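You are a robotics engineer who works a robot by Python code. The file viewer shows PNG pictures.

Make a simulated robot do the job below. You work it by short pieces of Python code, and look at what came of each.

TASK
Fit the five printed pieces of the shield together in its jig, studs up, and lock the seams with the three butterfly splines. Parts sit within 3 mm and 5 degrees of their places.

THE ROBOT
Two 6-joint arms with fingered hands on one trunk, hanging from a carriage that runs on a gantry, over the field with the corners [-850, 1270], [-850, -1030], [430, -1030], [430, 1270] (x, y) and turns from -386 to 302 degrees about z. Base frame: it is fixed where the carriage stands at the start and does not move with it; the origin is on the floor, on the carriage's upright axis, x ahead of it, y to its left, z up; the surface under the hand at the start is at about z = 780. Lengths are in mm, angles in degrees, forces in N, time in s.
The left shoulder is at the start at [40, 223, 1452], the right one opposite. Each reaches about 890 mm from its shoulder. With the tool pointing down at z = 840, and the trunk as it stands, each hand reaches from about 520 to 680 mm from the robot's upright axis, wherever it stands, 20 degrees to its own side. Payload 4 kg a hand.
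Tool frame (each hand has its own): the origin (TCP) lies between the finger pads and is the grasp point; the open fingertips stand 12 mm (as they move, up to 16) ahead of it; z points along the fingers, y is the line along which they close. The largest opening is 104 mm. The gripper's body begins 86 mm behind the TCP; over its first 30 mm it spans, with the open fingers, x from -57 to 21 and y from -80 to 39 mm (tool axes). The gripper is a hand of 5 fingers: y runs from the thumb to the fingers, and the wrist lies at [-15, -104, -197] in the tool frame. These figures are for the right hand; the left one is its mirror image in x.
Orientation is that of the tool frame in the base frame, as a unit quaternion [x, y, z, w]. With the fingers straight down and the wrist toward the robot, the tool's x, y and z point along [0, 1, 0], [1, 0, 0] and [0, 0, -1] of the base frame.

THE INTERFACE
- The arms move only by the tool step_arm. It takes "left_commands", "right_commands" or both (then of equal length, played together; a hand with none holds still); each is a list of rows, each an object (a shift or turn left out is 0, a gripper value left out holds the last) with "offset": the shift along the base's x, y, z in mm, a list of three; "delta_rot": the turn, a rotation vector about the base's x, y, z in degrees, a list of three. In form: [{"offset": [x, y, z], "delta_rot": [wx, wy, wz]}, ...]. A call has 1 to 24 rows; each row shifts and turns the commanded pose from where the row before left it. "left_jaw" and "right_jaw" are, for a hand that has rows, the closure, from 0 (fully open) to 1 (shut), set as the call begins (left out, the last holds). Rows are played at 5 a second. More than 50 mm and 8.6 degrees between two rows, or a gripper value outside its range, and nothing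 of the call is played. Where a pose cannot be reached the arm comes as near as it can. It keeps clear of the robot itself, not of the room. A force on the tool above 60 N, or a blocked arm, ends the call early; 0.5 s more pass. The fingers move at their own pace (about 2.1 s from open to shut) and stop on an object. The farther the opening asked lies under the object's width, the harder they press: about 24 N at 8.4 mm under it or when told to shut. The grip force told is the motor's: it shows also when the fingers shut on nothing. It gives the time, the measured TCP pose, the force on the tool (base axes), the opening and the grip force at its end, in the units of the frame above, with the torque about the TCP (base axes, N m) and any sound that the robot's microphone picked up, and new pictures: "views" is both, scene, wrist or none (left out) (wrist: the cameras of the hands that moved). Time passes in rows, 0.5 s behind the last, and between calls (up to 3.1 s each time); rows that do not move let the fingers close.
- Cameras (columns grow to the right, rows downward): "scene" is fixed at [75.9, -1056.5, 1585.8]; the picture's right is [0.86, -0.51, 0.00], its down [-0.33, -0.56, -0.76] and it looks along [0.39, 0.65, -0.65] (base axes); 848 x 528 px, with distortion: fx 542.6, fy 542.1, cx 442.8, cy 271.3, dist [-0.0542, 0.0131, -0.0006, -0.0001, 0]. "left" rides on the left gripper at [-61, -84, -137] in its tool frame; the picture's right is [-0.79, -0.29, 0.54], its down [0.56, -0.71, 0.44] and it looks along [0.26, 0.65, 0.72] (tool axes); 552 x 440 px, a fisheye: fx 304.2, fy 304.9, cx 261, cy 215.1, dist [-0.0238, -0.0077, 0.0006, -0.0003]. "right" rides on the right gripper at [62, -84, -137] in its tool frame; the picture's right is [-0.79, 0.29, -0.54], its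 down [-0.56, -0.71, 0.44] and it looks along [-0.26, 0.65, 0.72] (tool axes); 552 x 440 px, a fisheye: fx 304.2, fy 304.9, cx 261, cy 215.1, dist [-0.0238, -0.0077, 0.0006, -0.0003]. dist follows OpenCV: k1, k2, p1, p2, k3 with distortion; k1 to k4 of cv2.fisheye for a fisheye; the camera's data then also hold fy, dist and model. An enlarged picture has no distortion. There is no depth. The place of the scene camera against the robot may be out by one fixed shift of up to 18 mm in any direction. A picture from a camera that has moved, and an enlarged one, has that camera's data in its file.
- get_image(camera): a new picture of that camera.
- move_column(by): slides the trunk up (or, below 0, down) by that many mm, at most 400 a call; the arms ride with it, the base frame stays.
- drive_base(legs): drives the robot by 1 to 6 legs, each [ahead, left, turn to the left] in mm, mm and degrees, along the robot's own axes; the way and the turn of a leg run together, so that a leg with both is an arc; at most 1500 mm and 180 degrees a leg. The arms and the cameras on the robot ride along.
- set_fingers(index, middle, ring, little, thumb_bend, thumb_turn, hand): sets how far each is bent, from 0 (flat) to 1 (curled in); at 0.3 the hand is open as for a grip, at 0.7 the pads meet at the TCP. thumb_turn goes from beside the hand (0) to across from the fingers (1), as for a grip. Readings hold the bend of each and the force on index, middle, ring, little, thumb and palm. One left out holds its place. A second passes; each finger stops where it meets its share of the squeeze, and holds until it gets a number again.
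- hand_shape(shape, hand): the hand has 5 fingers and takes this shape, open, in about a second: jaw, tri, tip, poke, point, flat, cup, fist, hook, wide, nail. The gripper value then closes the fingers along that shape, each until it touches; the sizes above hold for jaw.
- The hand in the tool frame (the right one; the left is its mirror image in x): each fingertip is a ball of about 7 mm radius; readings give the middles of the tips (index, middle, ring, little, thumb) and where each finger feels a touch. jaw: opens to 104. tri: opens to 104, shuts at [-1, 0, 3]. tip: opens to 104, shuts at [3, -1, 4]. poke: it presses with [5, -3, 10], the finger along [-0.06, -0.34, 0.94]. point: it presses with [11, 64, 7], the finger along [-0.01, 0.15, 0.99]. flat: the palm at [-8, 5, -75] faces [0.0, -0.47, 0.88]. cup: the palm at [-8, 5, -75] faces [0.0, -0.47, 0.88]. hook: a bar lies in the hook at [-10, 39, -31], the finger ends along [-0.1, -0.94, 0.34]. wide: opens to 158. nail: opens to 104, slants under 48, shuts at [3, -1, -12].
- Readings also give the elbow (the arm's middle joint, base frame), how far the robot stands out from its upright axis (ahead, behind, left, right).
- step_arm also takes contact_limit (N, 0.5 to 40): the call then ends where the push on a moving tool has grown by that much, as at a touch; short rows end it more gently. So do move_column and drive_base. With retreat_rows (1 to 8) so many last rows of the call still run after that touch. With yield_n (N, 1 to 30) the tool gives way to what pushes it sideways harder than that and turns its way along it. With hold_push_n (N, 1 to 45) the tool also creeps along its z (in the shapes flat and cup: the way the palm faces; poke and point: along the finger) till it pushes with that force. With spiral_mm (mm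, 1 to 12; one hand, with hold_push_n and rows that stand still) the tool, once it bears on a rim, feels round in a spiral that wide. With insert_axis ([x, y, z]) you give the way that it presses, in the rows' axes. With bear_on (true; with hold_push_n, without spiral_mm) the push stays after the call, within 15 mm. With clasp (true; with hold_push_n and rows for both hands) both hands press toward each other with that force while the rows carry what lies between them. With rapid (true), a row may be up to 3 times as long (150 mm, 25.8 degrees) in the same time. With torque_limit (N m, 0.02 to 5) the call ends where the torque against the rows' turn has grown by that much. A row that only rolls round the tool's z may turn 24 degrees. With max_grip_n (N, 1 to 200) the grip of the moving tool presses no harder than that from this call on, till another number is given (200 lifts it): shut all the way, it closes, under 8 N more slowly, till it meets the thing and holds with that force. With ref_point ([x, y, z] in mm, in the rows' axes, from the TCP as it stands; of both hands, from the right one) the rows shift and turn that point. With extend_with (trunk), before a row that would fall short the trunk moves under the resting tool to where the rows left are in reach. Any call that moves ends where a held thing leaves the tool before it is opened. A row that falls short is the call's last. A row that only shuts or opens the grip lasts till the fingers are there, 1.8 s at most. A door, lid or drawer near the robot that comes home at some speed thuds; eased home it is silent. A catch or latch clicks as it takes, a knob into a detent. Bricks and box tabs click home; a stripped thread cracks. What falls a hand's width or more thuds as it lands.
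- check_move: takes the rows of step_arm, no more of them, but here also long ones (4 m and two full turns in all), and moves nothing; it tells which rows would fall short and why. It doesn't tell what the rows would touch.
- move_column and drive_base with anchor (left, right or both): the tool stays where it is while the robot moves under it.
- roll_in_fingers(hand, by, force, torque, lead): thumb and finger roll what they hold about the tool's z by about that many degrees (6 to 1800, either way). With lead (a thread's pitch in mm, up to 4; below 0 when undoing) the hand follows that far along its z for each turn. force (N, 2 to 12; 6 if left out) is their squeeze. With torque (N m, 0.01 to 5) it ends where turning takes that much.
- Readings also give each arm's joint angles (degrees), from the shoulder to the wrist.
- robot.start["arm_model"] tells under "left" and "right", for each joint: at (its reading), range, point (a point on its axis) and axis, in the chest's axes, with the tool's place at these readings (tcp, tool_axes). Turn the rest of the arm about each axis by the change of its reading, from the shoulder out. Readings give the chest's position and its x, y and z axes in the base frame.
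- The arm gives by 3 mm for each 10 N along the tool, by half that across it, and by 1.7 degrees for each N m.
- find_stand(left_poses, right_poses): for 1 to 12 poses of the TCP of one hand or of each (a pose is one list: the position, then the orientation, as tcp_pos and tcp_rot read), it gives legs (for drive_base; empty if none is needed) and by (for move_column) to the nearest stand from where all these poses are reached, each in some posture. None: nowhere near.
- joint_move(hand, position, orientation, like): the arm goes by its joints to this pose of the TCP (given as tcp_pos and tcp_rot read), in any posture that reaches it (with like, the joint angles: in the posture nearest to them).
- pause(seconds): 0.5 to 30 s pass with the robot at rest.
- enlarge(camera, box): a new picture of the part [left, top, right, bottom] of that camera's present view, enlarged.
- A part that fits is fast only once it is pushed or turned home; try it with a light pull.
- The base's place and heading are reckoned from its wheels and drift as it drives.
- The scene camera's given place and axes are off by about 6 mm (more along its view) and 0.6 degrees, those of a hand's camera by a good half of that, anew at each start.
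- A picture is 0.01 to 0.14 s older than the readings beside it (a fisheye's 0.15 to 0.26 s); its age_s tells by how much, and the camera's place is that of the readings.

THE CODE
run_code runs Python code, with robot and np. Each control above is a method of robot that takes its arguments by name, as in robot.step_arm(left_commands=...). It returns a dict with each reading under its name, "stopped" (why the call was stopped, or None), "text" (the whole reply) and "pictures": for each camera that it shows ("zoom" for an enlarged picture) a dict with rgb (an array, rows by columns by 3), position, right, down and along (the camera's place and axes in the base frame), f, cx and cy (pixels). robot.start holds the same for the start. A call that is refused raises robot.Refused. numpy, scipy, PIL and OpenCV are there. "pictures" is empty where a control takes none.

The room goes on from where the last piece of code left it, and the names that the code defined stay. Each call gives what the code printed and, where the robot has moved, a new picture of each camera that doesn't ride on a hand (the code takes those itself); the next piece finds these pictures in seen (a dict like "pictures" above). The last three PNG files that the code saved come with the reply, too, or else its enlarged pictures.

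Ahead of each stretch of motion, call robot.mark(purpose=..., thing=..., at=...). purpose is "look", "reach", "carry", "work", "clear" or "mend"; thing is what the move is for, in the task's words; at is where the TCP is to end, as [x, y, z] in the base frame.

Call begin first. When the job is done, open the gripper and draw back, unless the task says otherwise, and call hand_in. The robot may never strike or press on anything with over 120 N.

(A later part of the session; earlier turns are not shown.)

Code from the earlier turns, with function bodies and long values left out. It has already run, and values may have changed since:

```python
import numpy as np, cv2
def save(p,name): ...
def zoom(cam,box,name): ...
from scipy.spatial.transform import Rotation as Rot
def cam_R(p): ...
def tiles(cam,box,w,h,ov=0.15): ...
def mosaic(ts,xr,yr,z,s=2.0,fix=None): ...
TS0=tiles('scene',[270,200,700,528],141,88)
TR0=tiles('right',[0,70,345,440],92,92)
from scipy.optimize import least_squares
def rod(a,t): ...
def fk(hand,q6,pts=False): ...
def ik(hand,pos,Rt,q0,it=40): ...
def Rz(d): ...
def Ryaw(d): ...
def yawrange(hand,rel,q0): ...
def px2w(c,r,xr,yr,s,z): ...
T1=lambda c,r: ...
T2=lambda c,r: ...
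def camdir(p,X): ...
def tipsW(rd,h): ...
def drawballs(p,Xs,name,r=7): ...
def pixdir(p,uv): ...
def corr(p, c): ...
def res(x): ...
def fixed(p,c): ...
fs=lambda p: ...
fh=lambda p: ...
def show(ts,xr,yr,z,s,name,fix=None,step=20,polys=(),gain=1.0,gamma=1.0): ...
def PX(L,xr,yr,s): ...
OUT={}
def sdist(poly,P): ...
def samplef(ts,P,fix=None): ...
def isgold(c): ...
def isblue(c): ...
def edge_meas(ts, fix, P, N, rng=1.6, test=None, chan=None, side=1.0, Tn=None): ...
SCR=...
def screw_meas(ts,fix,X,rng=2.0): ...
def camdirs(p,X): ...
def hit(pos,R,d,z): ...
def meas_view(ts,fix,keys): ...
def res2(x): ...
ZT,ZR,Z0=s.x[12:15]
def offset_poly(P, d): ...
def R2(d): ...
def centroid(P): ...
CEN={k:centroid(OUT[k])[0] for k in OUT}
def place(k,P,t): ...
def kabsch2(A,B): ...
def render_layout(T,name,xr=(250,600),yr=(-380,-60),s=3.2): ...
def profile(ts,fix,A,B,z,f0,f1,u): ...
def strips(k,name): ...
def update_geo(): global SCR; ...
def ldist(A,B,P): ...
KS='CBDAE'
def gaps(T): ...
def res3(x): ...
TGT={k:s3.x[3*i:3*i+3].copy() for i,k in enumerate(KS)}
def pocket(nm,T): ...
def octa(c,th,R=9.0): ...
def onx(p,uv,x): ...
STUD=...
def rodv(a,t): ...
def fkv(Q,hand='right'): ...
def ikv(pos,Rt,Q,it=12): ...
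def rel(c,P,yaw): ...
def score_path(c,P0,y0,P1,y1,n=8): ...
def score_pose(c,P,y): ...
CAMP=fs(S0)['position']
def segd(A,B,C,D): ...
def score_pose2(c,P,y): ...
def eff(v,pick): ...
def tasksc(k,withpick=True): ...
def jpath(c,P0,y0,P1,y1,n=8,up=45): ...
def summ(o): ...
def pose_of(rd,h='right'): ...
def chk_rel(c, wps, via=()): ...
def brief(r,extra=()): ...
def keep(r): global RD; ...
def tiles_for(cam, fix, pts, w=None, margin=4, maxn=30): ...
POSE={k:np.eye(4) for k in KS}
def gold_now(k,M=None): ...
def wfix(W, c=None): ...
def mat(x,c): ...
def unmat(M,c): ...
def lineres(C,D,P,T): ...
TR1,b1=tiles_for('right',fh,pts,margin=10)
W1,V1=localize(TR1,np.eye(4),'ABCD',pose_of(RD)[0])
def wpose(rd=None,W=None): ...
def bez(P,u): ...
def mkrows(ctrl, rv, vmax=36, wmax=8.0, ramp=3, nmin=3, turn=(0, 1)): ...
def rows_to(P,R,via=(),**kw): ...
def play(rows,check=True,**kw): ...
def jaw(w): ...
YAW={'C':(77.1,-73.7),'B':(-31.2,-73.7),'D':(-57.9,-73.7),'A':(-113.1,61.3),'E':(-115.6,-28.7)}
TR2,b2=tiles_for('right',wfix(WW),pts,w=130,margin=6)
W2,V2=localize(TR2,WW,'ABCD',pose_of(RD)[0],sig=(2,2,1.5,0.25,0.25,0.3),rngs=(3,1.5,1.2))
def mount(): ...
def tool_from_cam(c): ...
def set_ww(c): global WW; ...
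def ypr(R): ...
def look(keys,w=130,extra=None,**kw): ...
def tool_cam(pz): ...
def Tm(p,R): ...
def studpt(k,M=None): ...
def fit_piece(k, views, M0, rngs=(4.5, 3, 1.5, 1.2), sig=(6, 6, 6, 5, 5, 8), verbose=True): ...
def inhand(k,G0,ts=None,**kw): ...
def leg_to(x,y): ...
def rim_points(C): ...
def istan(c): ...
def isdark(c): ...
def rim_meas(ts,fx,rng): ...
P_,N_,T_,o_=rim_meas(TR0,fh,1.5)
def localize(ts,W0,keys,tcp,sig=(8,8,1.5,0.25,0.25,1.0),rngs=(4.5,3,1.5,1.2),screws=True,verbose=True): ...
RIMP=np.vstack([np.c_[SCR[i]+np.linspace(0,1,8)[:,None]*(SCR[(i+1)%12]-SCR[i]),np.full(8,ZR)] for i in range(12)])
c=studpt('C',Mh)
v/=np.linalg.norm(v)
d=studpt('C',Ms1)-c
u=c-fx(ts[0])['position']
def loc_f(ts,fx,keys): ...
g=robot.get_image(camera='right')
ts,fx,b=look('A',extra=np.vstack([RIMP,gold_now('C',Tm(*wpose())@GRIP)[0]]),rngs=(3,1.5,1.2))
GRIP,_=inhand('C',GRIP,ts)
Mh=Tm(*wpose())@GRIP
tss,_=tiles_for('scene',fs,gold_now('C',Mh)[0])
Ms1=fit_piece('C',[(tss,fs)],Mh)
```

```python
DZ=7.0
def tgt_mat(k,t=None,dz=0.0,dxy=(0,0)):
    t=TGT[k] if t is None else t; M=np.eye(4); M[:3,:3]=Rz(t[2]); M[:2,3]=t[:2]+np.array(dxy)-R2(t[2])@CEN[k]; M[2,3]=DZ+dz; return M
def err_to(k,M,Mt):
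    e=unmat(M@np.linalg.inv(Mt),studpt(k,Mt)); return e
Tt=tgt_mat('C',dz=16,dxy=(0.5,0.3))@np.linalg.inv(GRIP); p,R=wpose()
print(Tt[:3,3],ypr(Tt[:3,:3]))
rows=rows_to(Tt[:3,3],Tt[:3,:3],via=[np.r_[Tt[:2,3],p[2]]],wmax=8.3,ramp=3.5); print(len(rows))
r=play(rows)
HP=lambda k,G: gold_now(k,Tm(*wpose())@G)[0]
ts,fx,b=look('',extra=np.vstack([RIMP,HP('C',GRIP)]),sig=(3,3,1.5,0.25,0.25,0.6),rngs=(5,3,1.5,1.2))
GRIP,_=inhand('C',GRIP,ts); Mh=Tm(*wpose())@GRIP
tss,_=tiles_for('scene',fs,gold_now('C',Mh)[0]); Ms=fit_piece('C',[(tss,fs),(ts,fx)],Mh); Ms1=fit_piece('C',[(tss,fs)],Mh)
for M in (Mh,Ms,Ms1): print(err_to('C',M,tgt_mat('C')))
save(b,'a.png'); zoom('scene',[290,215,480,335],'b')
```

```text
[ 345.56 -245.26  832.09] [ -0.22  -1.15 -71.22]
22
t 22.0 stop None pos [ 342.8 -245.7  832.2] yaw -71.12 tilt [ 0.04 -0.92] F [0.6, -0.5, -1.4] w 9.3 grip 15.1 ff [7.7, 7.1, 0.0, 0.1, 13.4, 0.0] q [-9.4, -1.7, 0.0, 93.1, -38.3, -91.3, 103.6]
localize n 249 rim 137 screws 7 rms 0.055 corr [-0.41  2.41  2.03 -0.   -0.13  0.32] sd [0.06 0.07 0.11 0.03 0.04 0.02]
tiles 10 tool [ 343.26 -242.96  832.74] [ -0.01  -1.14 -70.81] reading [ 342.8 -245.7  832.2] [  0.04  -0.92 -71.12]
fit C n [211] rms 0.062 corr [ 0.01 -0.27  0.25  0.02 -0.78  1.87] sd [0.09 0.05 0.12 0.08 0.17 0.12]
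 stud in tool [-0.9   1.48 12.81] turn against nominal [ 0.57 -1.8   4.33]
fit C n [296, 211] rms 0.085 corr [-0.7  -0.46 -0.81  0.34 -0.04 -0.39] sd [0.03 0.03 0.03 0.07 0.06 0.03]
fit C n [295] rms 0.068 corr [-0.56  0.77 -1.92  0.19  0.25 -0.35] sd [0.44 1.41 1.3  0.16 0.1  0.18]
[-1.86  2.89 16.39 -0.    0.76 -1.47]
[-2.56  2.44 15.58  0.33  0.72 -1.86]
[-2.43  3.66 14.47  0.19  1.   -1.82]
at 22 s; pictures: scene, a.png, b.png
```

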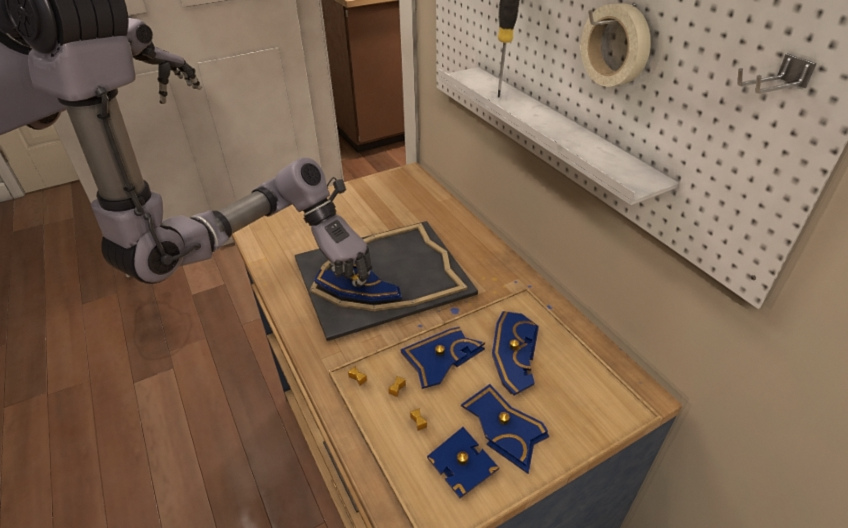

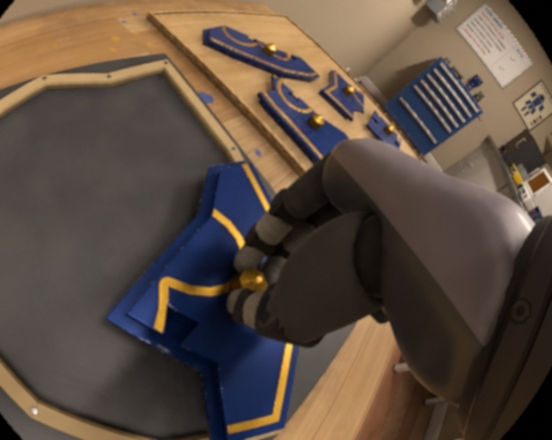

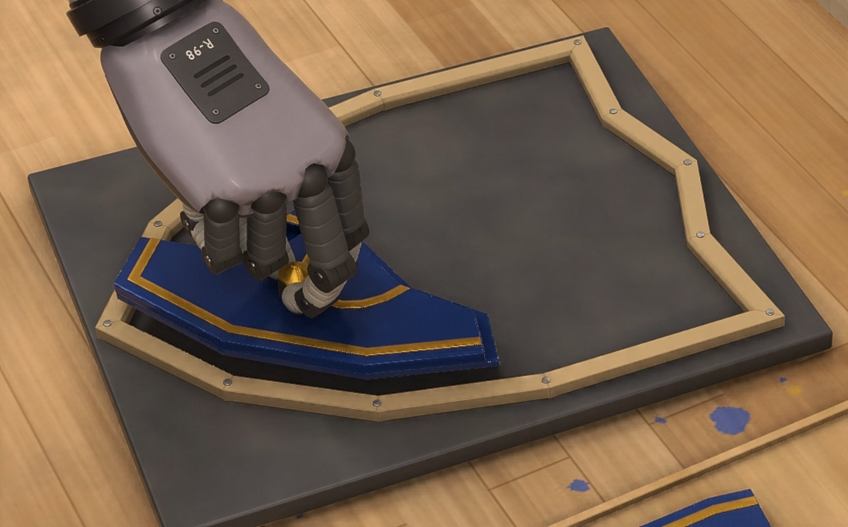

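```python
r=keep(robot.pause(seconds=0.5)); brief(r)
ts,fx,b=look('',extra=np.vstack([RIMP,HP('C',GRIP)]),sig=(3,3,1.5,0.25,0.25,0.6),rngs=(3,1.5,1.2))
GRIP,_=inhand('C',GRIP,ts); Mh=Tm(*wpose())@GRIP
tss,_=tiles_for('scene',fs,gold_now('C',Mh)[0]); Ms=fit_piece('C',[(tss,fs),(ts,fx)],Mh); Ms1=fit_piece('C',[(tss,fs)],Mh)
for M in (Mh,Ms,Ms1): print(err_to('C',M,tgt_mat('C')))
save(b,'a.png')
```

```text
t 22.5 stop None pos [ 343.  -245.9  832.4] yaw -71.11 tilt [ 0.02 -0.81] F [-0.3, 0.5, -0.3] w 9.3 grip 14.8 ff [7.7, 7.0, 0.0, 0.0, 13.4, 0.1] q [-9.4, -1.7, 0.0, 93.1, -38.3, -91.3, 103.5]
localize n 236 rim 140 screws 6 rms 0.062 corr [ 0.09 -0.81 -0.65  0.06  0.21 -0.31] sd [0.07 0.07 0.12 0.04 0.04 0.02]
tiles 9 tool [ 342.58 -243.13  831.54] [ -0.    -0.88 -71.06] reading [ 343.  -245.9  832.4] [  0.02  -0.81 -71.11]
fit C n [215] rms 0.066 corr [-0.01 -0.01 -0.01 -0.02  0.08 -0.05] sd [0.09 0.05 0.12 0.08 0.17 0.12]
 stud in tool [-0.91  1.47 12.8 ] turn against nominal [ 0.56 -1.73  4.29]
fit C n [298, 215] rms 0.077 corr [-0.03 -0.07 -0.1   0.01  0.18 -0.14] sd [0.03 0.03 0.03 0.06 0.05 0.03]
fit C n [298] rms 0.061 corr [ 0.24  0.5  -0.66  0.14  0.11 -0.1 ] sd [0.43 1.37 1.27 0.16 0.1  0.17]
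[-2.63  2.74 15.2   0.02  0.94 -1.67]
[-2.66  2.66 15.1   0.03  1.12 -1.82]
[-2.39  3.24 14.55  0.16  1.05 -1.77]
at 23 s; pictures: scene, a.png
```

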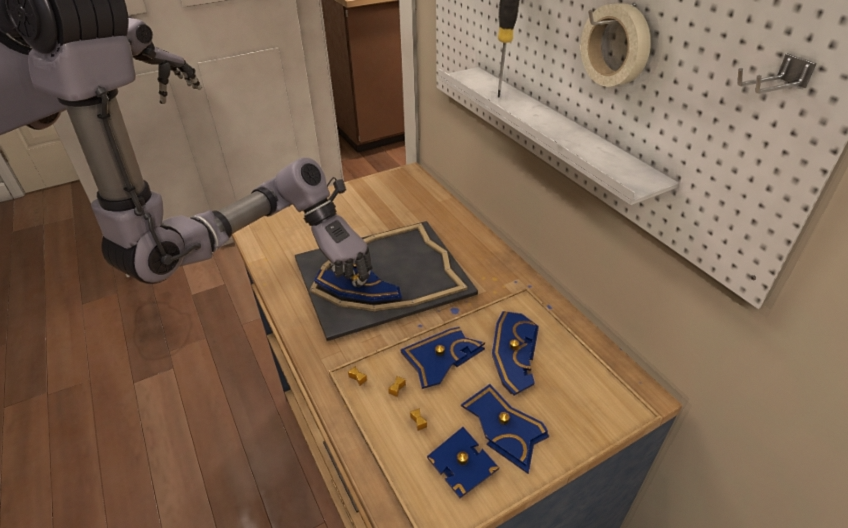

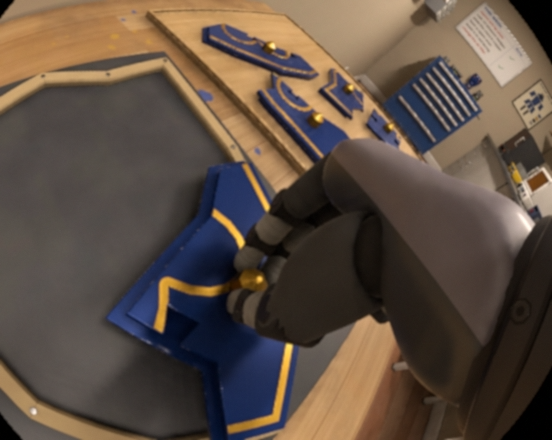

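```python
Z2=[{'offset':[0,0,0]}]*2
def move_piece(Mnow,Mgoal,via_frac=None,still=2,**kw):
    T=Mgoal@np.linalg.inv(Mnow)@Tm(*wpose()); p,R=wpose(); via=[]
    if via_frac is not None: via=[np.r_[T[:2,3],p[2]+(T[2,3]-p[2])*via_frac]]
    kw.setdefault('vmax',4); kw.setdefault('wmax',1.2); kw.setdefault('ramp',1.5)
    return rows_to(T[:3,3],T[:3,:3],via=via,**kw)+[{'offset':[0,0,0]}]*still
def measure_held(k,keys,name='a'):
    global GRIP,ts,fx,tss
    ts,fx,b=look(keys,extra=np.vstack([RIMP,HP(k,GRIP)]),sig=(3,3,1.5,0.25,0.25,0.6),rngs=(4,2.5,1.5,1.2))
    GRIP,_=inhand(k,GRIP,ts); Mh=Tm(*wpose())@GRIP
    tss,_=tiles_for('scene',fs,gold_now(k,Mh)[0]); Ms=fit_piece(k,[(tss,fs),(ts,fx)],Mh,rngs=(2.5,1.5,1.2))
    print('hand only',err_to(k,Mh,tgt_mat(k)),'both',err_to(k,Ms,tgt_mat(k))); save(b,name+'.png')
    return Ms
r=play(move_piece(Ms,tgt_mat('C',dz=8.5,dxy=(0.2,0.15)),via_frac=0.2),contact_limit=4)
Ms=measure_held('C','')
```

```text
t 23.9 stop None pos [ 345.4 -246.7  826.3] yaw -69.62 tilt [ 0.01 -1.98] F [0.5, 0.3, -0.8] w 10.0 grip 15.3 ff [8.0, 7.8, 0.0, 0.1, 14.4, 0.0] q [-9.9, -1.4, 0.0, 92.1, -38.8, -88.6, 104.0]
localize n 263 rim 151 screws 7 rms 0.061 corr [ 0.04 -0.28 -0.03 -0.01  0.07 -0.03] sd [0.06 0.05 0.07 0.03 0.03 0.02]
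tiles 8 tool [ 345.39 -245.26  825.19] [ -0.08  -1.98 -69.74] reading [ 345.4 -246.7  826.3] [  0.01  -1.98 -69.62]
fit C n [208] rms 0.063 corr [-0.18 -0.06 -0.11 -0.45  0.88 -1.57] sd [0.1  0.05 0.13 0.08 0.16 0.12]
 stud in tool [-1.09  1.41 12.69] turn against nominal [ 0.12 -0.84  2.72]
fit C n [293, 208] rms 0.070 corr [-0.04 -0.03 -0.05  0.1   0.13 -0.16] sd [0.03 0.03 0.03 0.06 0.05 0.03]
hand only [ 0.27  0.57  8.95 -0.26 -1.14  1.22] both [ 0.23  0.55  8.9  -0.15 -1.02  1.06]
at 24 s; pictures: scene, a.png
```

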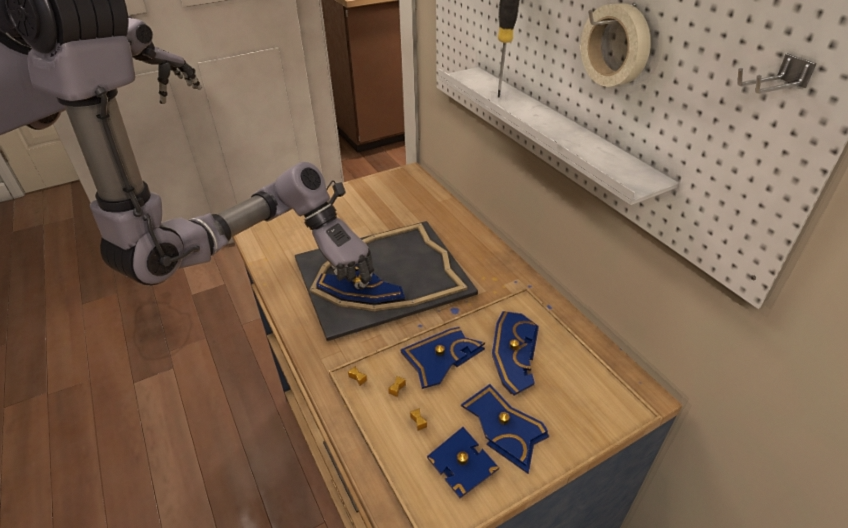

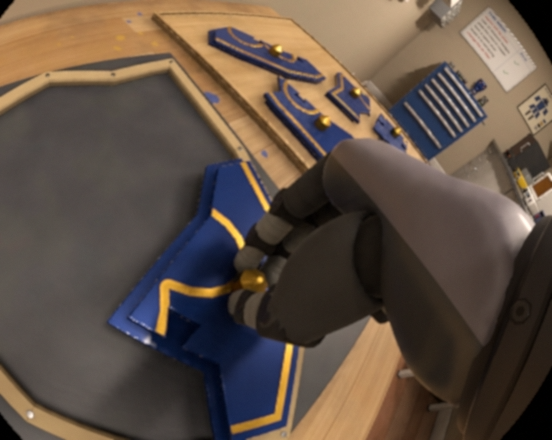

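```python
rows=move_piece(Ms,tgt_mat('C',dz=1.5,dxy=(0.15,0.1)),via_frac=0.3,still=0,vmax=2.0,wmax=0.6)
rows+=[{'offset':[0,0,-0.6]}]*6
r=play(rows,contact_limit=3)
r=keep(robot.pause(seconds=0.5)); brief(r)
Ms=measure_held('C','')
zoom('scene',[300,240,420,315],'b');
```

```text
t 26.5 stop None pos [ 346.7 -248.2  817.3] yaw -70.31 tilt [-0.12 -1.3 ] F [1.1, -0.2, 1.2] w 10.0 grip 14.9 ff [8.4, 8.3, 0.1, 0.0, 14.7, 0.0] q [-9.3, -1.2, 0.0, 89.9, -38.3, -88.2, 104.9]
t 27.0 stop None pos [ 346.6 -248.1  817.3] yaw -70.31 tilt [-0.12 -1.3 ] F [1.0, -0.3, 2.3] w 10.0 grip 14.8 ff [8.5, 8.2, 0.1, 0.1, 14.7, 0.0] q [-9.3, -1.2, 0.0, 89.9, -38.2, -88.3, 104.9]
localize n 257 rim 145 screws 7 rms 0.062 corr [-0.99  1.47  0.7   0.08  0.01  0.01] sd [0.06 0.05 0.07 0.03 0.03 0.02]
tiles 8 tool [ 345.85 -246.24  816.08] [ -0.25  -1.31 -70.24] reading [ 346.6 -248.1  817.3] [ -0.12  -1.3  -70.31]
fit C n [214] rms 0.063 corr [ 0.03  0.02 -0.2   0.45 -0.13  0.02] sd [0.1  0.05 0.12 0.08 0.16 0.12]
 stud in tool [-1.07  1.44 12.48] turn against nominal [ 0.57 -0.98  2.74]
fit C n [299, 213] rms 0.073 corr [ 0.02 -0.01 -0.01  0.04  0.22 -0.17] sd [0.03 0.03 0.03 0.06 0.05 0.03]
hand only [ 0.6  -0.45  0.05 -0.02 -0.21  0.7 ] both [ 0.62 -0.46  0.05  0.02  0.01  0.53]
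at 27 s; pictures: scene, a.png, b.png
```

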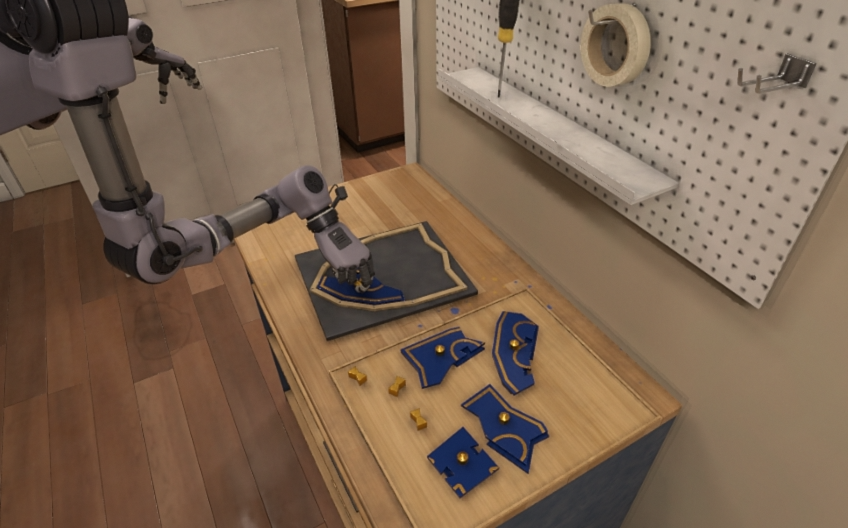

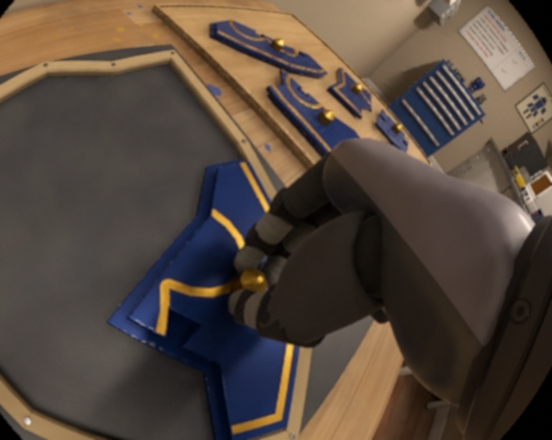

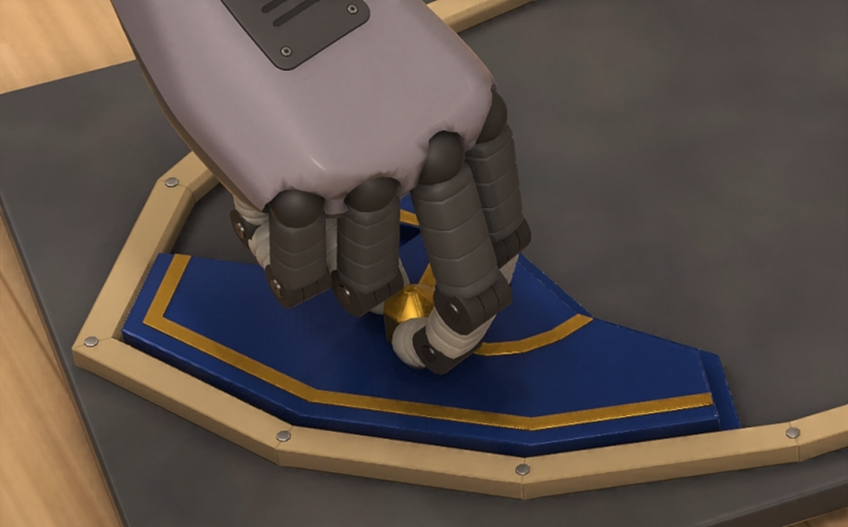

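```python
robot.mark(purpose='work',thing='bottom-right piece of the shield',at=[345,-248,817])
r=play([{'offset':[-0.45,0.05,0.1],'delta_rot':[0,0,-0.17]}]*3+[{'offset':[0,0,0]}],check=False,contact_limit=5)
robot.mark(purpose='clear',thing='bottom-right piece of the shield',at=[345,-248,860])
r=play([{'offset':[0,0,0]}]*2,check=False,right_jaw=jaw(36))
def measure_rest(k,M0,keys,hand=True):
    global ts,fx,tss
    tss,_=tiles_for('scene',fs,gold_now(k,M0)[0]); v=[(tss,fs)]
    if hand:
        ts,fx,b=look(keys,extra=np.vstack([RIMP,gold_now(k,M0)[0]]),sig=(3,3,1.5,0.25,0.25,0.6),rngs=(4,2.5,1.5,1.2)); v.append((ts,fx)); save(b,'a.png')
    M=fit_piece(k,v,M0,rngs=(3,1.5,1.2),sig=(4,4,3,2,2,4) if hand else (4,4,0.02,0.02,0.02,4)); print(k,'off its place by',err_to(k,M,tgt_mat(k))); return M
POSE['C']=measure_rest('C',tgt_mat('C'),'')
def planar(k,M): return np.r_[(M@np.r_[CEN[k],ZT,1])[:2],np.degrees(np.arctan2(M[1,0],M[0,0]))]
def report(keys,extra={}):
    T={k:planar(k,POSE[k]) for k in keys}; T.update(extra); rim,seam=gaps(T)
    print('rim',{k:(v-6.7).round(1).tolist() for k,v in rim.items()}); print('seam',{k:v.round(1).tolist() for k,v in seam.items()})
report('C',{k:TGT[k] for k in 'BAE'})
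```

```text
t 28.2 stop None pos [ 345.4 -248.4  816.7] yaw -70.67 tilt [-0.13 -1.3 ] F [1.6, -1.4, 2.5] w 10.1 grip 15.2 ff [9.0, 8.0, 0.1, 0.0, 15.2, 0.0] q [-9.3, -1.3, 0.0, 89.9, -38.3, -88.5, 105.3]
t 30.1 stop None pos [ 345.2 -248.4  816.2] yaw -70.66 tilt [-0.03 -1.17] F [0.4, 0.5, 0.8] w 30.5 grip 0.1 ff [0.1, 0.0, 0.0, 0.0, 0.6, 0.0] q [-9.3, -1.3, 0.0, 89.8, -38.2, -88.4, 105.4]
localize n 256 rim 144 screws 7 rms 0.049 corr [-0.37  1.5   0.64  0.16  0.2  -0.08] sd [0.06 0.05 0.07 0.03 0.03 0.02]
tiles 8 tool [ 343.91 -245.92  814.61] [ -0.2   -1.24 -70.74] reading [ 345.2 -248.4  816.2] [ -0.03  -1.17 -70.66]
fit C n [290, 213] rms 0.098 corr [-0.22 -0.24 -0.01 -0.1   0.18 -0.  ] sd [0.03 0.03 0.03 0.07 0.06 0.03]
C off its place by [-0.22 -0.24 -0.01 -0.1   0.18 -0.  ]
rim {('C', 0): [0.5, 0.4], ('C', 1): [0.3, 0.2], ('C', 2): [0.4, 0.5], ('C', 3): [0.8, 0.7], ('B', 13): [0.9, 0.5], ('B', 14): [0.6, 0.5], ('B', 15): [0.7, 0.7], ('B', 16): [0.7, 0.7], ('A', 0): [0.6, 0.7], ('A', 1): [0.7, 0.7], ('A', 11): [0.7, 0.5], ('A', 12): [0.7, 0.7]}
seam {('C', 4, 'B'): [1.4, 1.1], ('C', 5, 'B'): [1.0, 1.2], ('C', 9, 'B'): [1.5, 1.2], ('C', 10, 'E'): [1.5, 1.3], ('C', 11, 'A'): [1.6, 1.4], ('C', 12, 'A'): [1.1, 1.3], ('B', 2, 'E'): [1.0, 1.1], ('B', 6, 'E'): [1.3, 1.2], ('A', 8, 'E'): [0.9, 1.1], ('A', 4, 'E'): [1.3, 1.4]}
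at 30 s; pictures: scene, a.png
```

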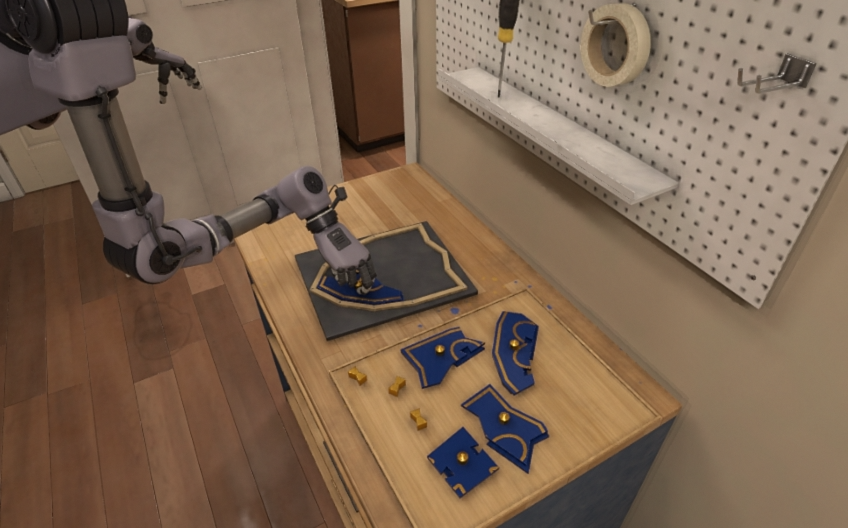

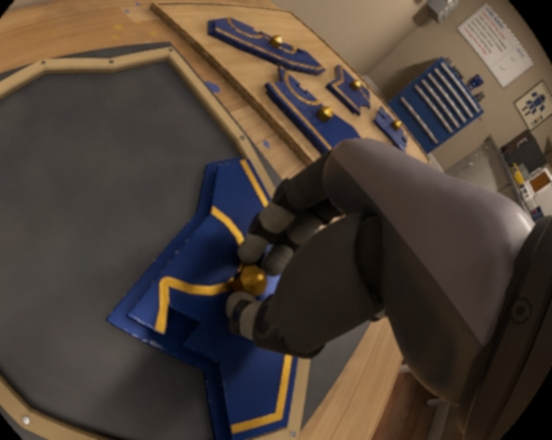

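```python
GC=np.array([-0.9,1.6,0]); GZ=12.8
def grasp_pose(k):
    R=Ryaw(YAW[k][0]); return np.r_[STUD[k],ZT-0.4+GZ]-R@GC,R
def hop(P,R,up1=70,up2=35,**kw):
    p,_=wpose(); Z=np.array([0,0,1.]); kw.setdefault('turn',(0.15,0.97)); kw.setdefault('vmax',38)
    return rows_to(P,R,via=[p+0.6*up1*Z,p+up1*Z,np.asarray(P)+up2*Z],**kw)
def settle(rows,**kw):
    if len(rows)<=22: return play(rows+Z2,**kw)
    r=play(rows,**kw); r=keep(robot.pause(seconds=0.5)); return r
def reach(k,thing,keys):
    global ts,fx
    P,R=grasp_pose(k); robot.mark(purpose='reach',thing=thing,at=P.round(0).tolist())
    rows=hop(P+[0,0,32],R); print(len(rows)); r=settle(rows,right_jaw=jaw(36))
    ts,fx,b=look(keys,sig=(4,4,2,0.25,0.25,0.6),rngs=(4.5,3,1.5,1.2)); save(b,'a.png'); print('to go',P-wpose()[0],ypr(R)-ypr(wpose()[1]))
reach('B','bottom-left piece of the shield','BA')
POSE['C']=measure_rest('C',POSE['C'],'',hand=False)
```

```text
14
t 33.7 stop None pos [ 535.9 -541.   842. ] yaw -31.59 tilt [0.2  0.11] F [-0.1, 1.0, -1.2] w 35.5 grip 0.0 ff [0.1, 0.1, 0.1, 0.0, 0.1, 0.1] q [-9.9, 46.0, 0.0, 64.7, 14.8, -40.8, 66.1]
localize n 104 rim 0 screws 0 rms 0.127 corr [ 4.04 -2.66 -6.45 -0.03  4.44 -0.72] sd [0.34 0.43 0.72 0.25 0.59 0.26]
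tiles 3 tool [ 537.52 -541.69  834.34] [  0.05   4.5  -32.37] reading [ 535.9 -541.   842. ] [  0.2    0.11 -31.59]
to go [ -3.72   1.33 -25.4 ] [-0.05 -4.5   1.17]
fit C n [273] rms 0.034 corr [ 0.13 -0.05  0.    0.   -0.    0.05] sd [0.05 0.06 0.02 0.02 0.02 0.06]
C off its place by [-0.09 -0.29 -0.01 -0.09  0.17  0.05]
at 34 s; pictures: scene, a.png
```

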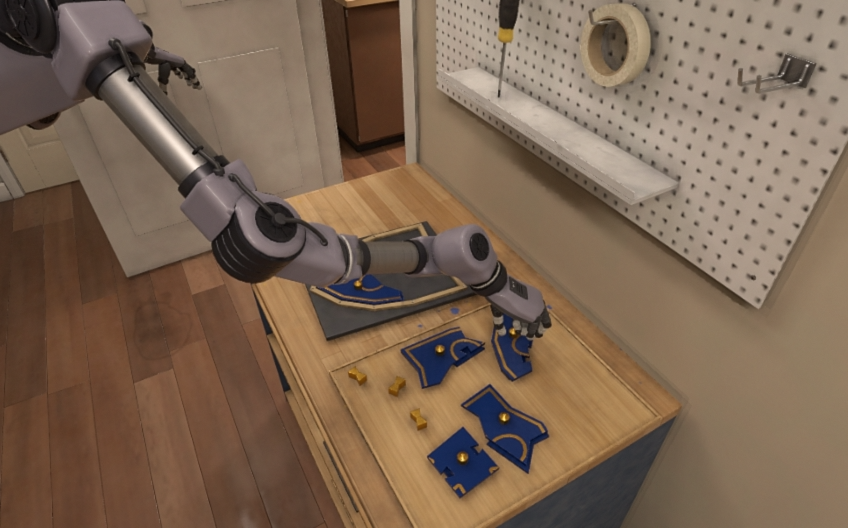

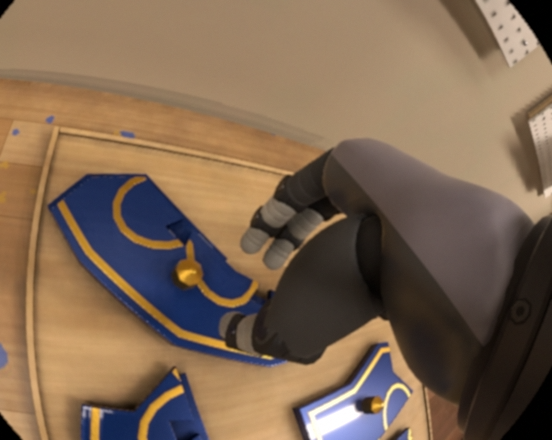

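```python
print(RD['text'])
zoom('scene',[450,280,590,400],'a')
tsB=tiles('scene',[465,295,575,400],141,88)
show(tsB,(430,660),(-660,-400),ZT,4,'b.png',fs,polys=[(OUT['B'],(0,255,0)),(OUT['A'],(0,255,0))]);
```

```text
t: 33.7
left_tcp_pos: [174.9, 577.9, 971.9]
left_tcp_rot: [0.495, 0.869, 0.0, 0.0]
left_contact_force: [0.7, 0.6, 0.0]
left_mean force: [0.18, 0.28, -0.21]
left_wrist_torque: [0.05, -0.02, 0.0]
left_grip_width: 103.5
left_finger_force: 0.0
left_shape: jaw
left_bend: [0.3, 0.3, 0.3, 0.3, 0.3, 0.98]
left_finger forces: [0.1, 0.0, 0.0, 0.1, 0.1, 0.0]
left_fingertips: [[-11.7, 57.6, 3.0], [9.8, 59.1, 4.2], [30.8, 58.3, -0.2], [54.5, 54.6, -18.1], [-0.2, -58.9, 2.1]]
left_joint angles: [21.7, 22.1, 0.0, 83.4, 22.9, -68.6, -2.6]
left_elbow: [-134.6, 310.6, 1115.8]
right_tcp_pos: [535.9, -541.0, 842.0]
right_tcp_rot: [0.873, 0.488, 0.0, -0.002]
right_contact_force: [-0.1, 1.0, -1.2]
right_mean force: [0.09, -0.03, 0.16]
right_wrist_torque: [0.01, 0.01, -0.05]
right_grip_width: 35.5
right_finger_force: 0.0
right_shape: tri
right_bend: [0.56, 0.56, 0.95, 0.96, 0.57, 1.0]
right_finger forces: [0.1, 0.1, 0.1, 0.0, 0.1, 0.1]
right_fingertips: [[8.0, 24.9, 3.9], [-9.7, 24.8, 3.9], [-26.1, -6.9, -55.3], [-41.4, -9.8, -62.6], [-0.1, -26.8, 2.9]]
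right_joint angles: [-9.9, 46.0, 0.0, 64.7, 14.8, -40.8, 66.1]
right_elbow: [146.0, -478.3, 1160.3]
right joints allow a turn about the tool's z of: [70.0, -30.0]
trunk travel left (down, up): [-573.0, 227.0]
robot x, y, heading: [-115.5, -87.9, 30.5]
stands out: [668.0, 94.0, 487.0, 786.0]
chest position: [-118.9, -89.8, 1399.9]
chest axes: [[0.8607, 0.509, 0.0], [-0.509, 0.8607, -0.0001], [0.0, 0.0001, 1.0]]
at 34 s; pictures: a.png, b.png
```

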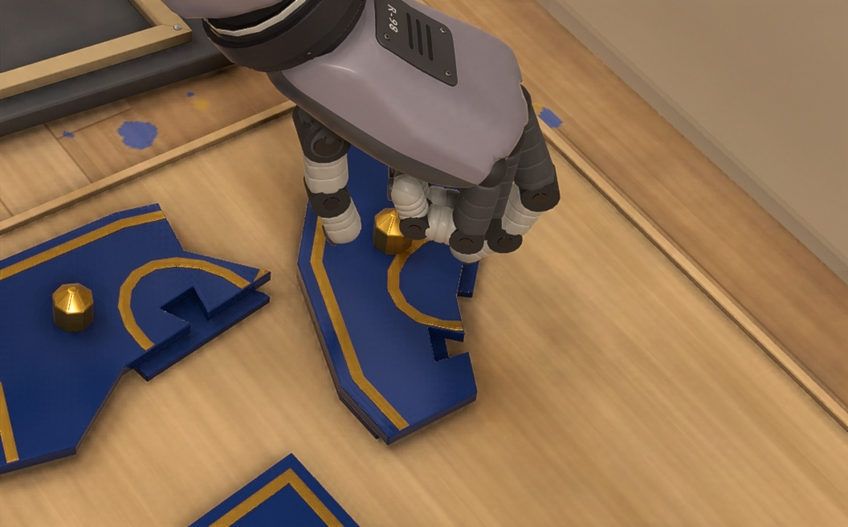

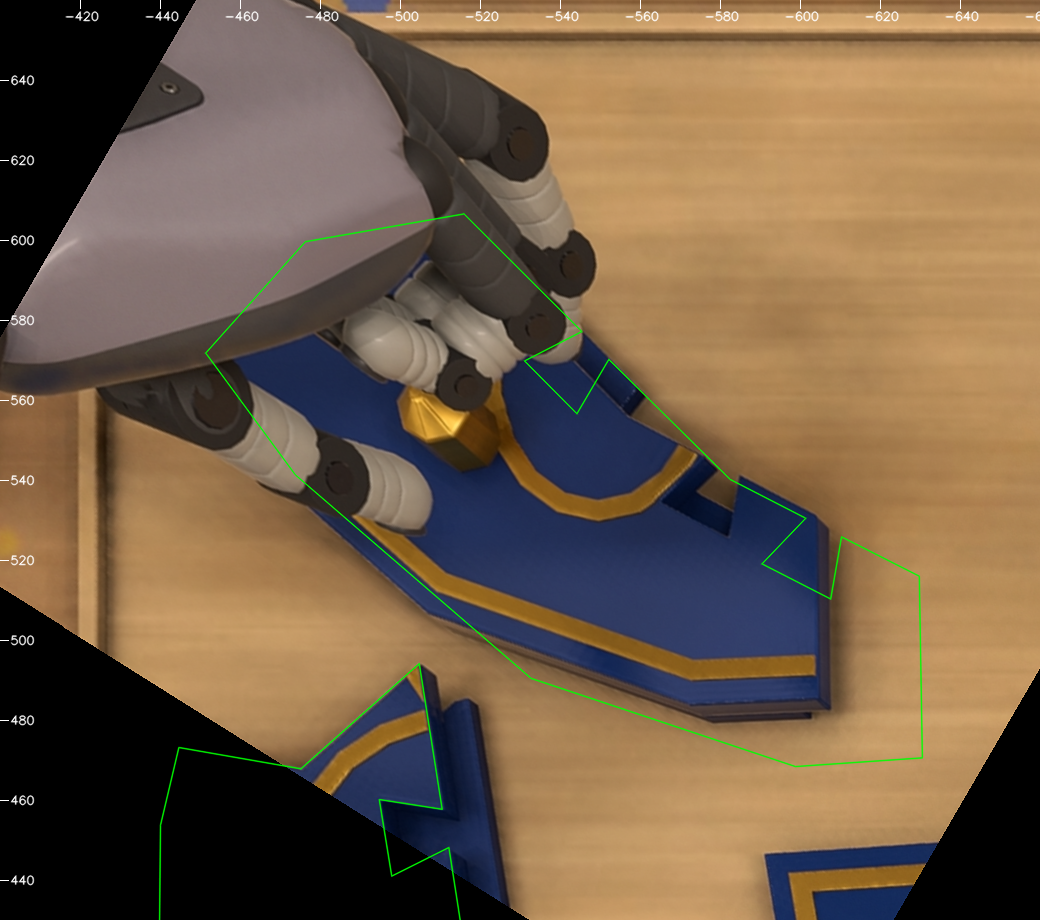

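```python
WW=W1.copy()
M0=np.eye(4); M0[:2,3]=[16,26]
POSE['B']=fit_piece('B',[(tsB,fs)],M0,sig=(4,4,0.02,0.02,0.02,4)); print(studpt('B'),unmat(POSE['B'],studpt('B',np.eye(4))))
for k in 'ADE':
    t_,_=tiles_for('scene',fs,gold_now(k)[0]); fit_piece(k,[(t_,fs)],POSE[k],sig=(4,4,0.02,0.02,0.02,4))
ts,fx,b=look('BAD',sig=(4,4,2,0.25,0.25,0.6),rngs=(4.5,3,1.5,1.2))
fit_piece('B',[(tsB,fs),(ts,fx)],POSE['B'])
show(ts,(400,660),(-720,-400),ZT,3,'b.png',fx,polys=[((np.c_[OUT[k],np.full(len(OUT[k]),ZT),np.ones(len(OUT[k]))]@POSE[k].T),(0,255,0)) for k in 'ABD']);
```

```text
fit B n [206] rms 0.028 corr [ 0.49 -0.41 -0.    0.   -0.   -0.81] sd [0.06 0.06 0.02 0.02 0.02 0.06]
[ 551.19 -516.36  796.54] [16.49 25.59 -0.    0.   -0.   -0.81]
fit A n [391] rms 0.024 corr [ 0.12  0.06  0.   -0.   -0.01  0.01] sd [0.02 0.03 0.02 0.02 0.02 0.03]
fit D n [329] rms 0.024 corr [-0.03 -0.04  0.    0.04 -0.   -0.02] sd [0.02 0.03 0.02 0.05 0.02 0.03]
fit E n [53] rms 0.014 corr [-0.03  0.01 -0.    0.    0.    0.  ] sd [0.06 0.06 0.02 0.02 0.02 0.07]
localize n 490 rim 0 screws 0 rms 0.080 corr [-0.42 -1.58 -1.11  0.08  0.25 -0.01] sd [0.08 0.04 0.07 0.05 0.1  0.01]
tiles 5 tool [ 535.31 -540.82  839.77] [  0.42   0.22 -31.49] reading [ 535.9 -541.   842. ] [  0.2    0.11 -31.59]
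fit B n [205, 343] rms 0.047 corr [-0.04 -0.01  0.08  0.14  0.04  0.04] sd [0.04 0.03 0.09 0.13 0.12 0.04]
at 34 s; pictures: b.png
```

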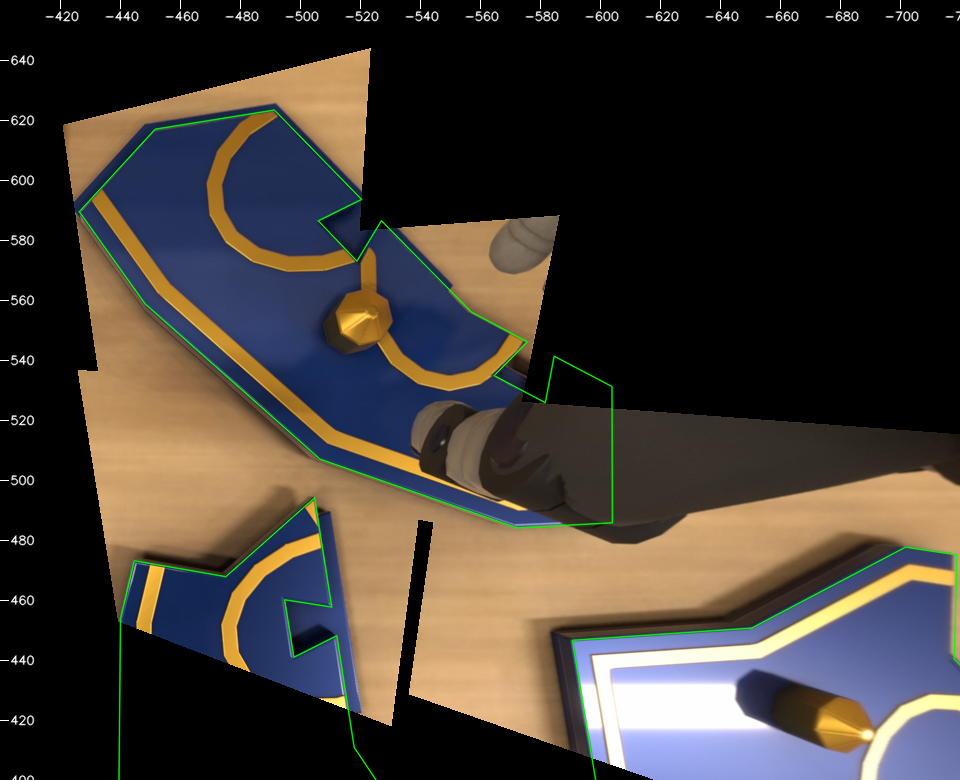

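```python
def grasp_pose(k):
    R=POSE[k][:3,:3]@Ryaw(YAW[k][0]); R=Ryaw(ypr(R)[2]); return np.r_[studpt(k)[:2],ZT-0.4+GZ]-R@GC,R
def descend(k,far=False):
    global GRIP
    P,R=grasp_pose(k); p,_=wpose(); robot.mark(purpose='reach',thing=NAME[k],at=P.round(0).tolist())
    via=[np.r_[P[:2],p[2]+(3 if far else -8)]]*(2 if far else 1)
    r=play(rows_to(P,R,via=via,vmax=9 if far else 5,ramp=2)+Z2,**({} if far else {'contact_limit':4}))
    GRIP,_=inhand(k,np.linalg.inv(Tm(*wpose()))@POSE[k])
NAME={'C':'bottom-right piece of the shield','B':'bottom-left piece of the shield','D':'top-left piece of the shield','A':'top-right piece of the shield','E':'centre piece of the shield'}
descend('B',far=True); zoom('right',[200,200,330,360],'a');
```

```text
t 36.2 stop None pos [ 549.5 -514.   810.7] yaw -32.10 tilt [-0.1  -0.06] F [-1.2, 0.2, 1.7] w 35.7 grip 0.1 ff [0.1, 0.1, 0.1, 0.0, 1.1, 0.1] q [-0.6, 39.1, 0.0, 54.8, 7.9, -38.5, 63.2]
fit B n [237] rms 0.065 corr [ 0.38 -1.66  0.53  0.45  0.1  -0.13] sd [0.05 0.12 0.21 0.28 0.19 0.07]
 stud in tool [-0.65  1.81 12.53] turn against nominal [ 0.34  0.03 -0.13]
at 36 s; pictures: scene, a.png
```

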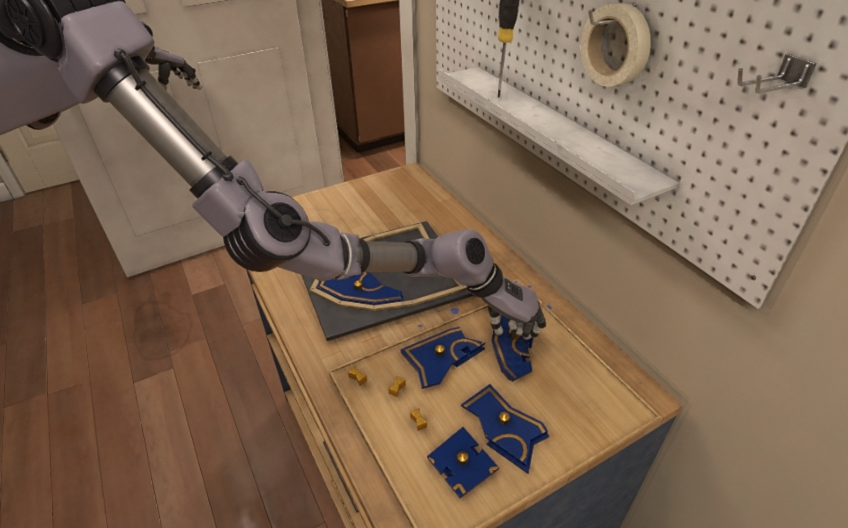

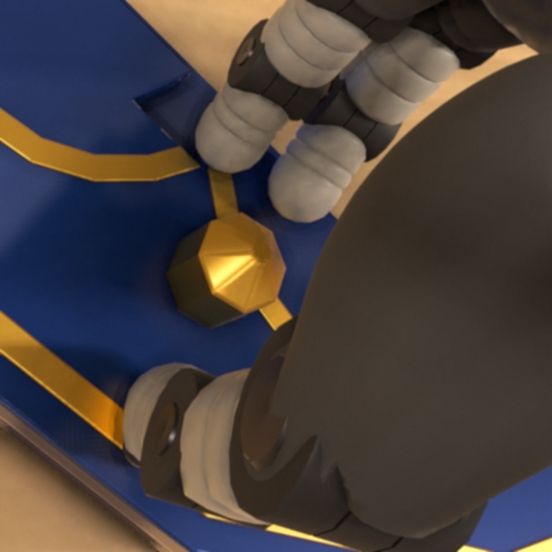

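```python
def close(k,n=200,rows=5):
    global GRIP
    r=play([{'offset':[0,0,0.1]}]*3+[{'offset':[0,0,0]}]*rows,check=False,right_jaw=1.0,max_grip_n=n); print(r['right_fingertips'],r.get('right_touch'))
    GRIP,_=inhand(k,GRIP)
close('B'); zoom('right',[200,200,330,360],'a');
```

```text
t 39.2 stop None pos [ 549.5 -514.1  810.7] yaw -32.10 tilt [-0.15 -0.21] F [0.3, -0.3, -0.3] w 7.5 grip 23.7 ff [11.3, 12.2, 0.0, 0.0, 22.5, 0.1] q [-0.6, 39.1, 0.0, 54.8, 7.7, -38.4, 63.4]
[[6.6, 10.1, 3.4], [-9.8, 11.9, 3.5], [-27.1, -4.5, -65.3], [-43.9, -7.4, -70.2], [0.5, -13.5, 3.3]] [[3.5, 6.1, 4.2], [-8.0, 7.6, 3.7], None, None, [-1.1, -8.6, 2.9]]
fit B n [316] rms 0.067 corr [-0.83 -0.67 -0.18  0.27 -0.1  -0.27] sd [0.06 0.08 0.19 0.23 0.13 0.07]
 stud in tool [-1.48  1.13 12.35] turn against nominal [ 0.61 -0.07 -0.4 ]
at 39 s; pictures: scene, a.png
```

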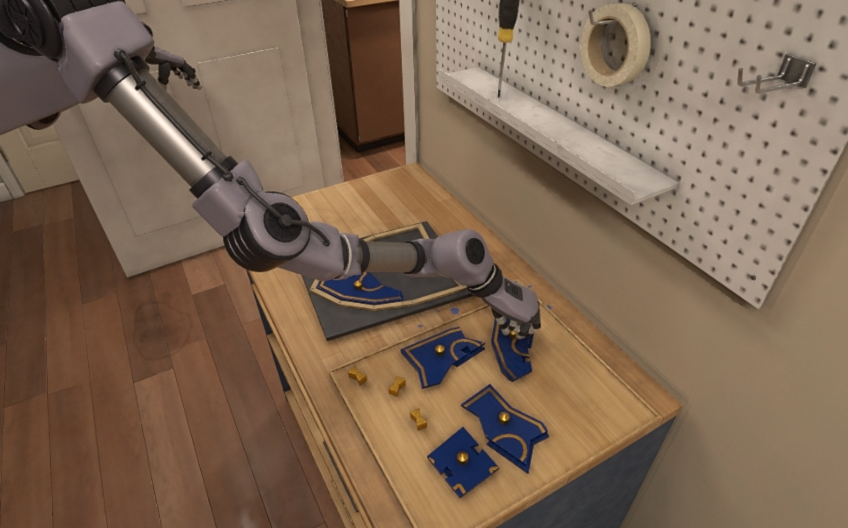

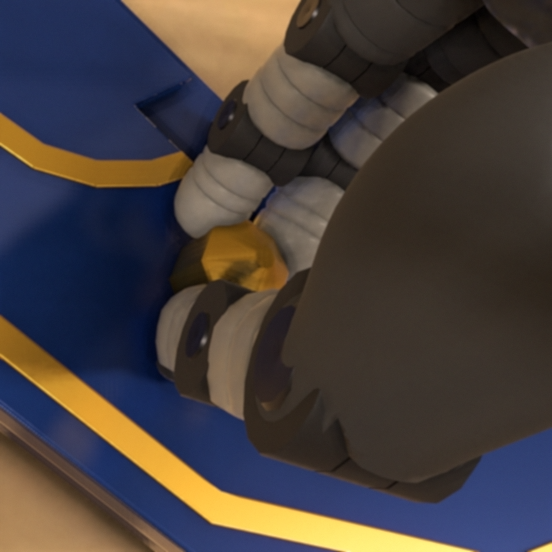

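```python
def path_of(rows):
    p,R=wpose(); out=[]
    for r_ in rows:
        for j in range(4):
            p=p+WW[:3,:3]@np.array(r_['offset'])/4; R=Rot.from_rotvec(WW[:3,:3]@np.array(r_.get('delta_rot',[0,0,0]),float)/4,degrees=True).as_matrix()@R; out.append(Tm(p,R))
    return out
def clearance(rows,k=None):
    best=(1e9,None)
    obst=[(m,studpt(m)+[0,0,17.2]) for m in KS if m!=k]
    for i,T in enumerate(path_of(rows)):
        for m,X in obst:
            if k is not None:
                Y=np.linalg.inv(T@GRIP)@np.r_[X,1]; d=max(-sdist(OUT[k],Y[None,:2])[0]-9-8,ZT-10.4-Y[2])
            else:
                tips=np.array([[8,25,4],[-10,25,4],[0,-26,3]])@T[:3,:3].T+T[:3,3]; d=np.maximum(np.linalg.norm(tips[:,:2]-X[:2],axis=1)-17,tips[:,2]-9-X[2]).min()
            if d<best[0]: best=(round(d,1),m,i/4)
    return best
def carry(k,keys,dz=17,dxy=(0,0),up1=80,up2=60,go=True,**kw):
    Tt=tgt_mat(k,dz=dz,dxy=dxy)@np.linalg.inv(GRIP); robot.mark(purpose='carry',thing=NAME[k],at=(Tt[:3,3]-[0,0,dz]).round(0).tolist())
    p,_=wpose(); Z=np.array([0,0,1.]); P=Tt[:3,3]; kw.setdefault('turn',(0.15,0.9)); kw.setdefault('vmax',34); kw.setdefault('ramp',3.5)
    rows=rows_to(P,Tt[:3,:3],via=[p+0.6*up1*Z,p+up1*Z,P+up2*Z,P+0.5*up2*Z],**kw); c=clearance(rows,k); print(len(rows),'clearance',c)
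    if not go or c[0]<7: return None
    settle(rows); return measure_held(k,keys)
Ms=carry('B','C')
zoom('scene',[290,215,480,335],'b');
```

```text
17 clearance (np.float64(12.6), 'C', 14.25)
t 43.1 stop None pos [ 404.3 -150.9  833.5] yaw -74.26 tilt [-0.92 -0.01] F [-0.7, -0.3, -0.5] w 8.0 grip 23.8 ff [12.5, 11.9, 0.0, 0.1, 21.7, 0.1] q [9.0, -7.8, 0.0, 72.2, -43.8, -93.6, 108.8]
localize n 311 rim 115 screws 9 rms 0.044 corr [ 1.91  3.28 -0.41 -0.35 -0.02 -0.19] sd [0.08 0.04 0.05 0.03 0.03 0.02]
tiles 10 tool [ 403.01 -147.    831.84] [ -0.98  -0.15 -74.21] reading [ 404.3 -150.9  833.5] [ -0.92  -0.01 -74.26]
fit B n [328] rms 0.073 corr [-0.07 -0.08  0.23  0.56 -0.78  0.84] sd [0.06 0.09 0.19 0.24 0.14 0.07]
 stud in tool [-1.55  1.05 12.58] turn against nominal [ 1.17 -0.83  0.44]
fit B n [322, 330] rms 0.108 corr [ 0.06 -0.08 -0.33  0.11 -0.   -0.06] sd [0.04 0.02 0.03 0.09 0.03 0.03]
hand only [ 1.52  1.46 15.74 -0.09  0.97 -0.94] both [ 1.58  1.37 15.41  0.02  0.97 -1.01]
at 43 s; pictures: scene, a.png, b.png
```

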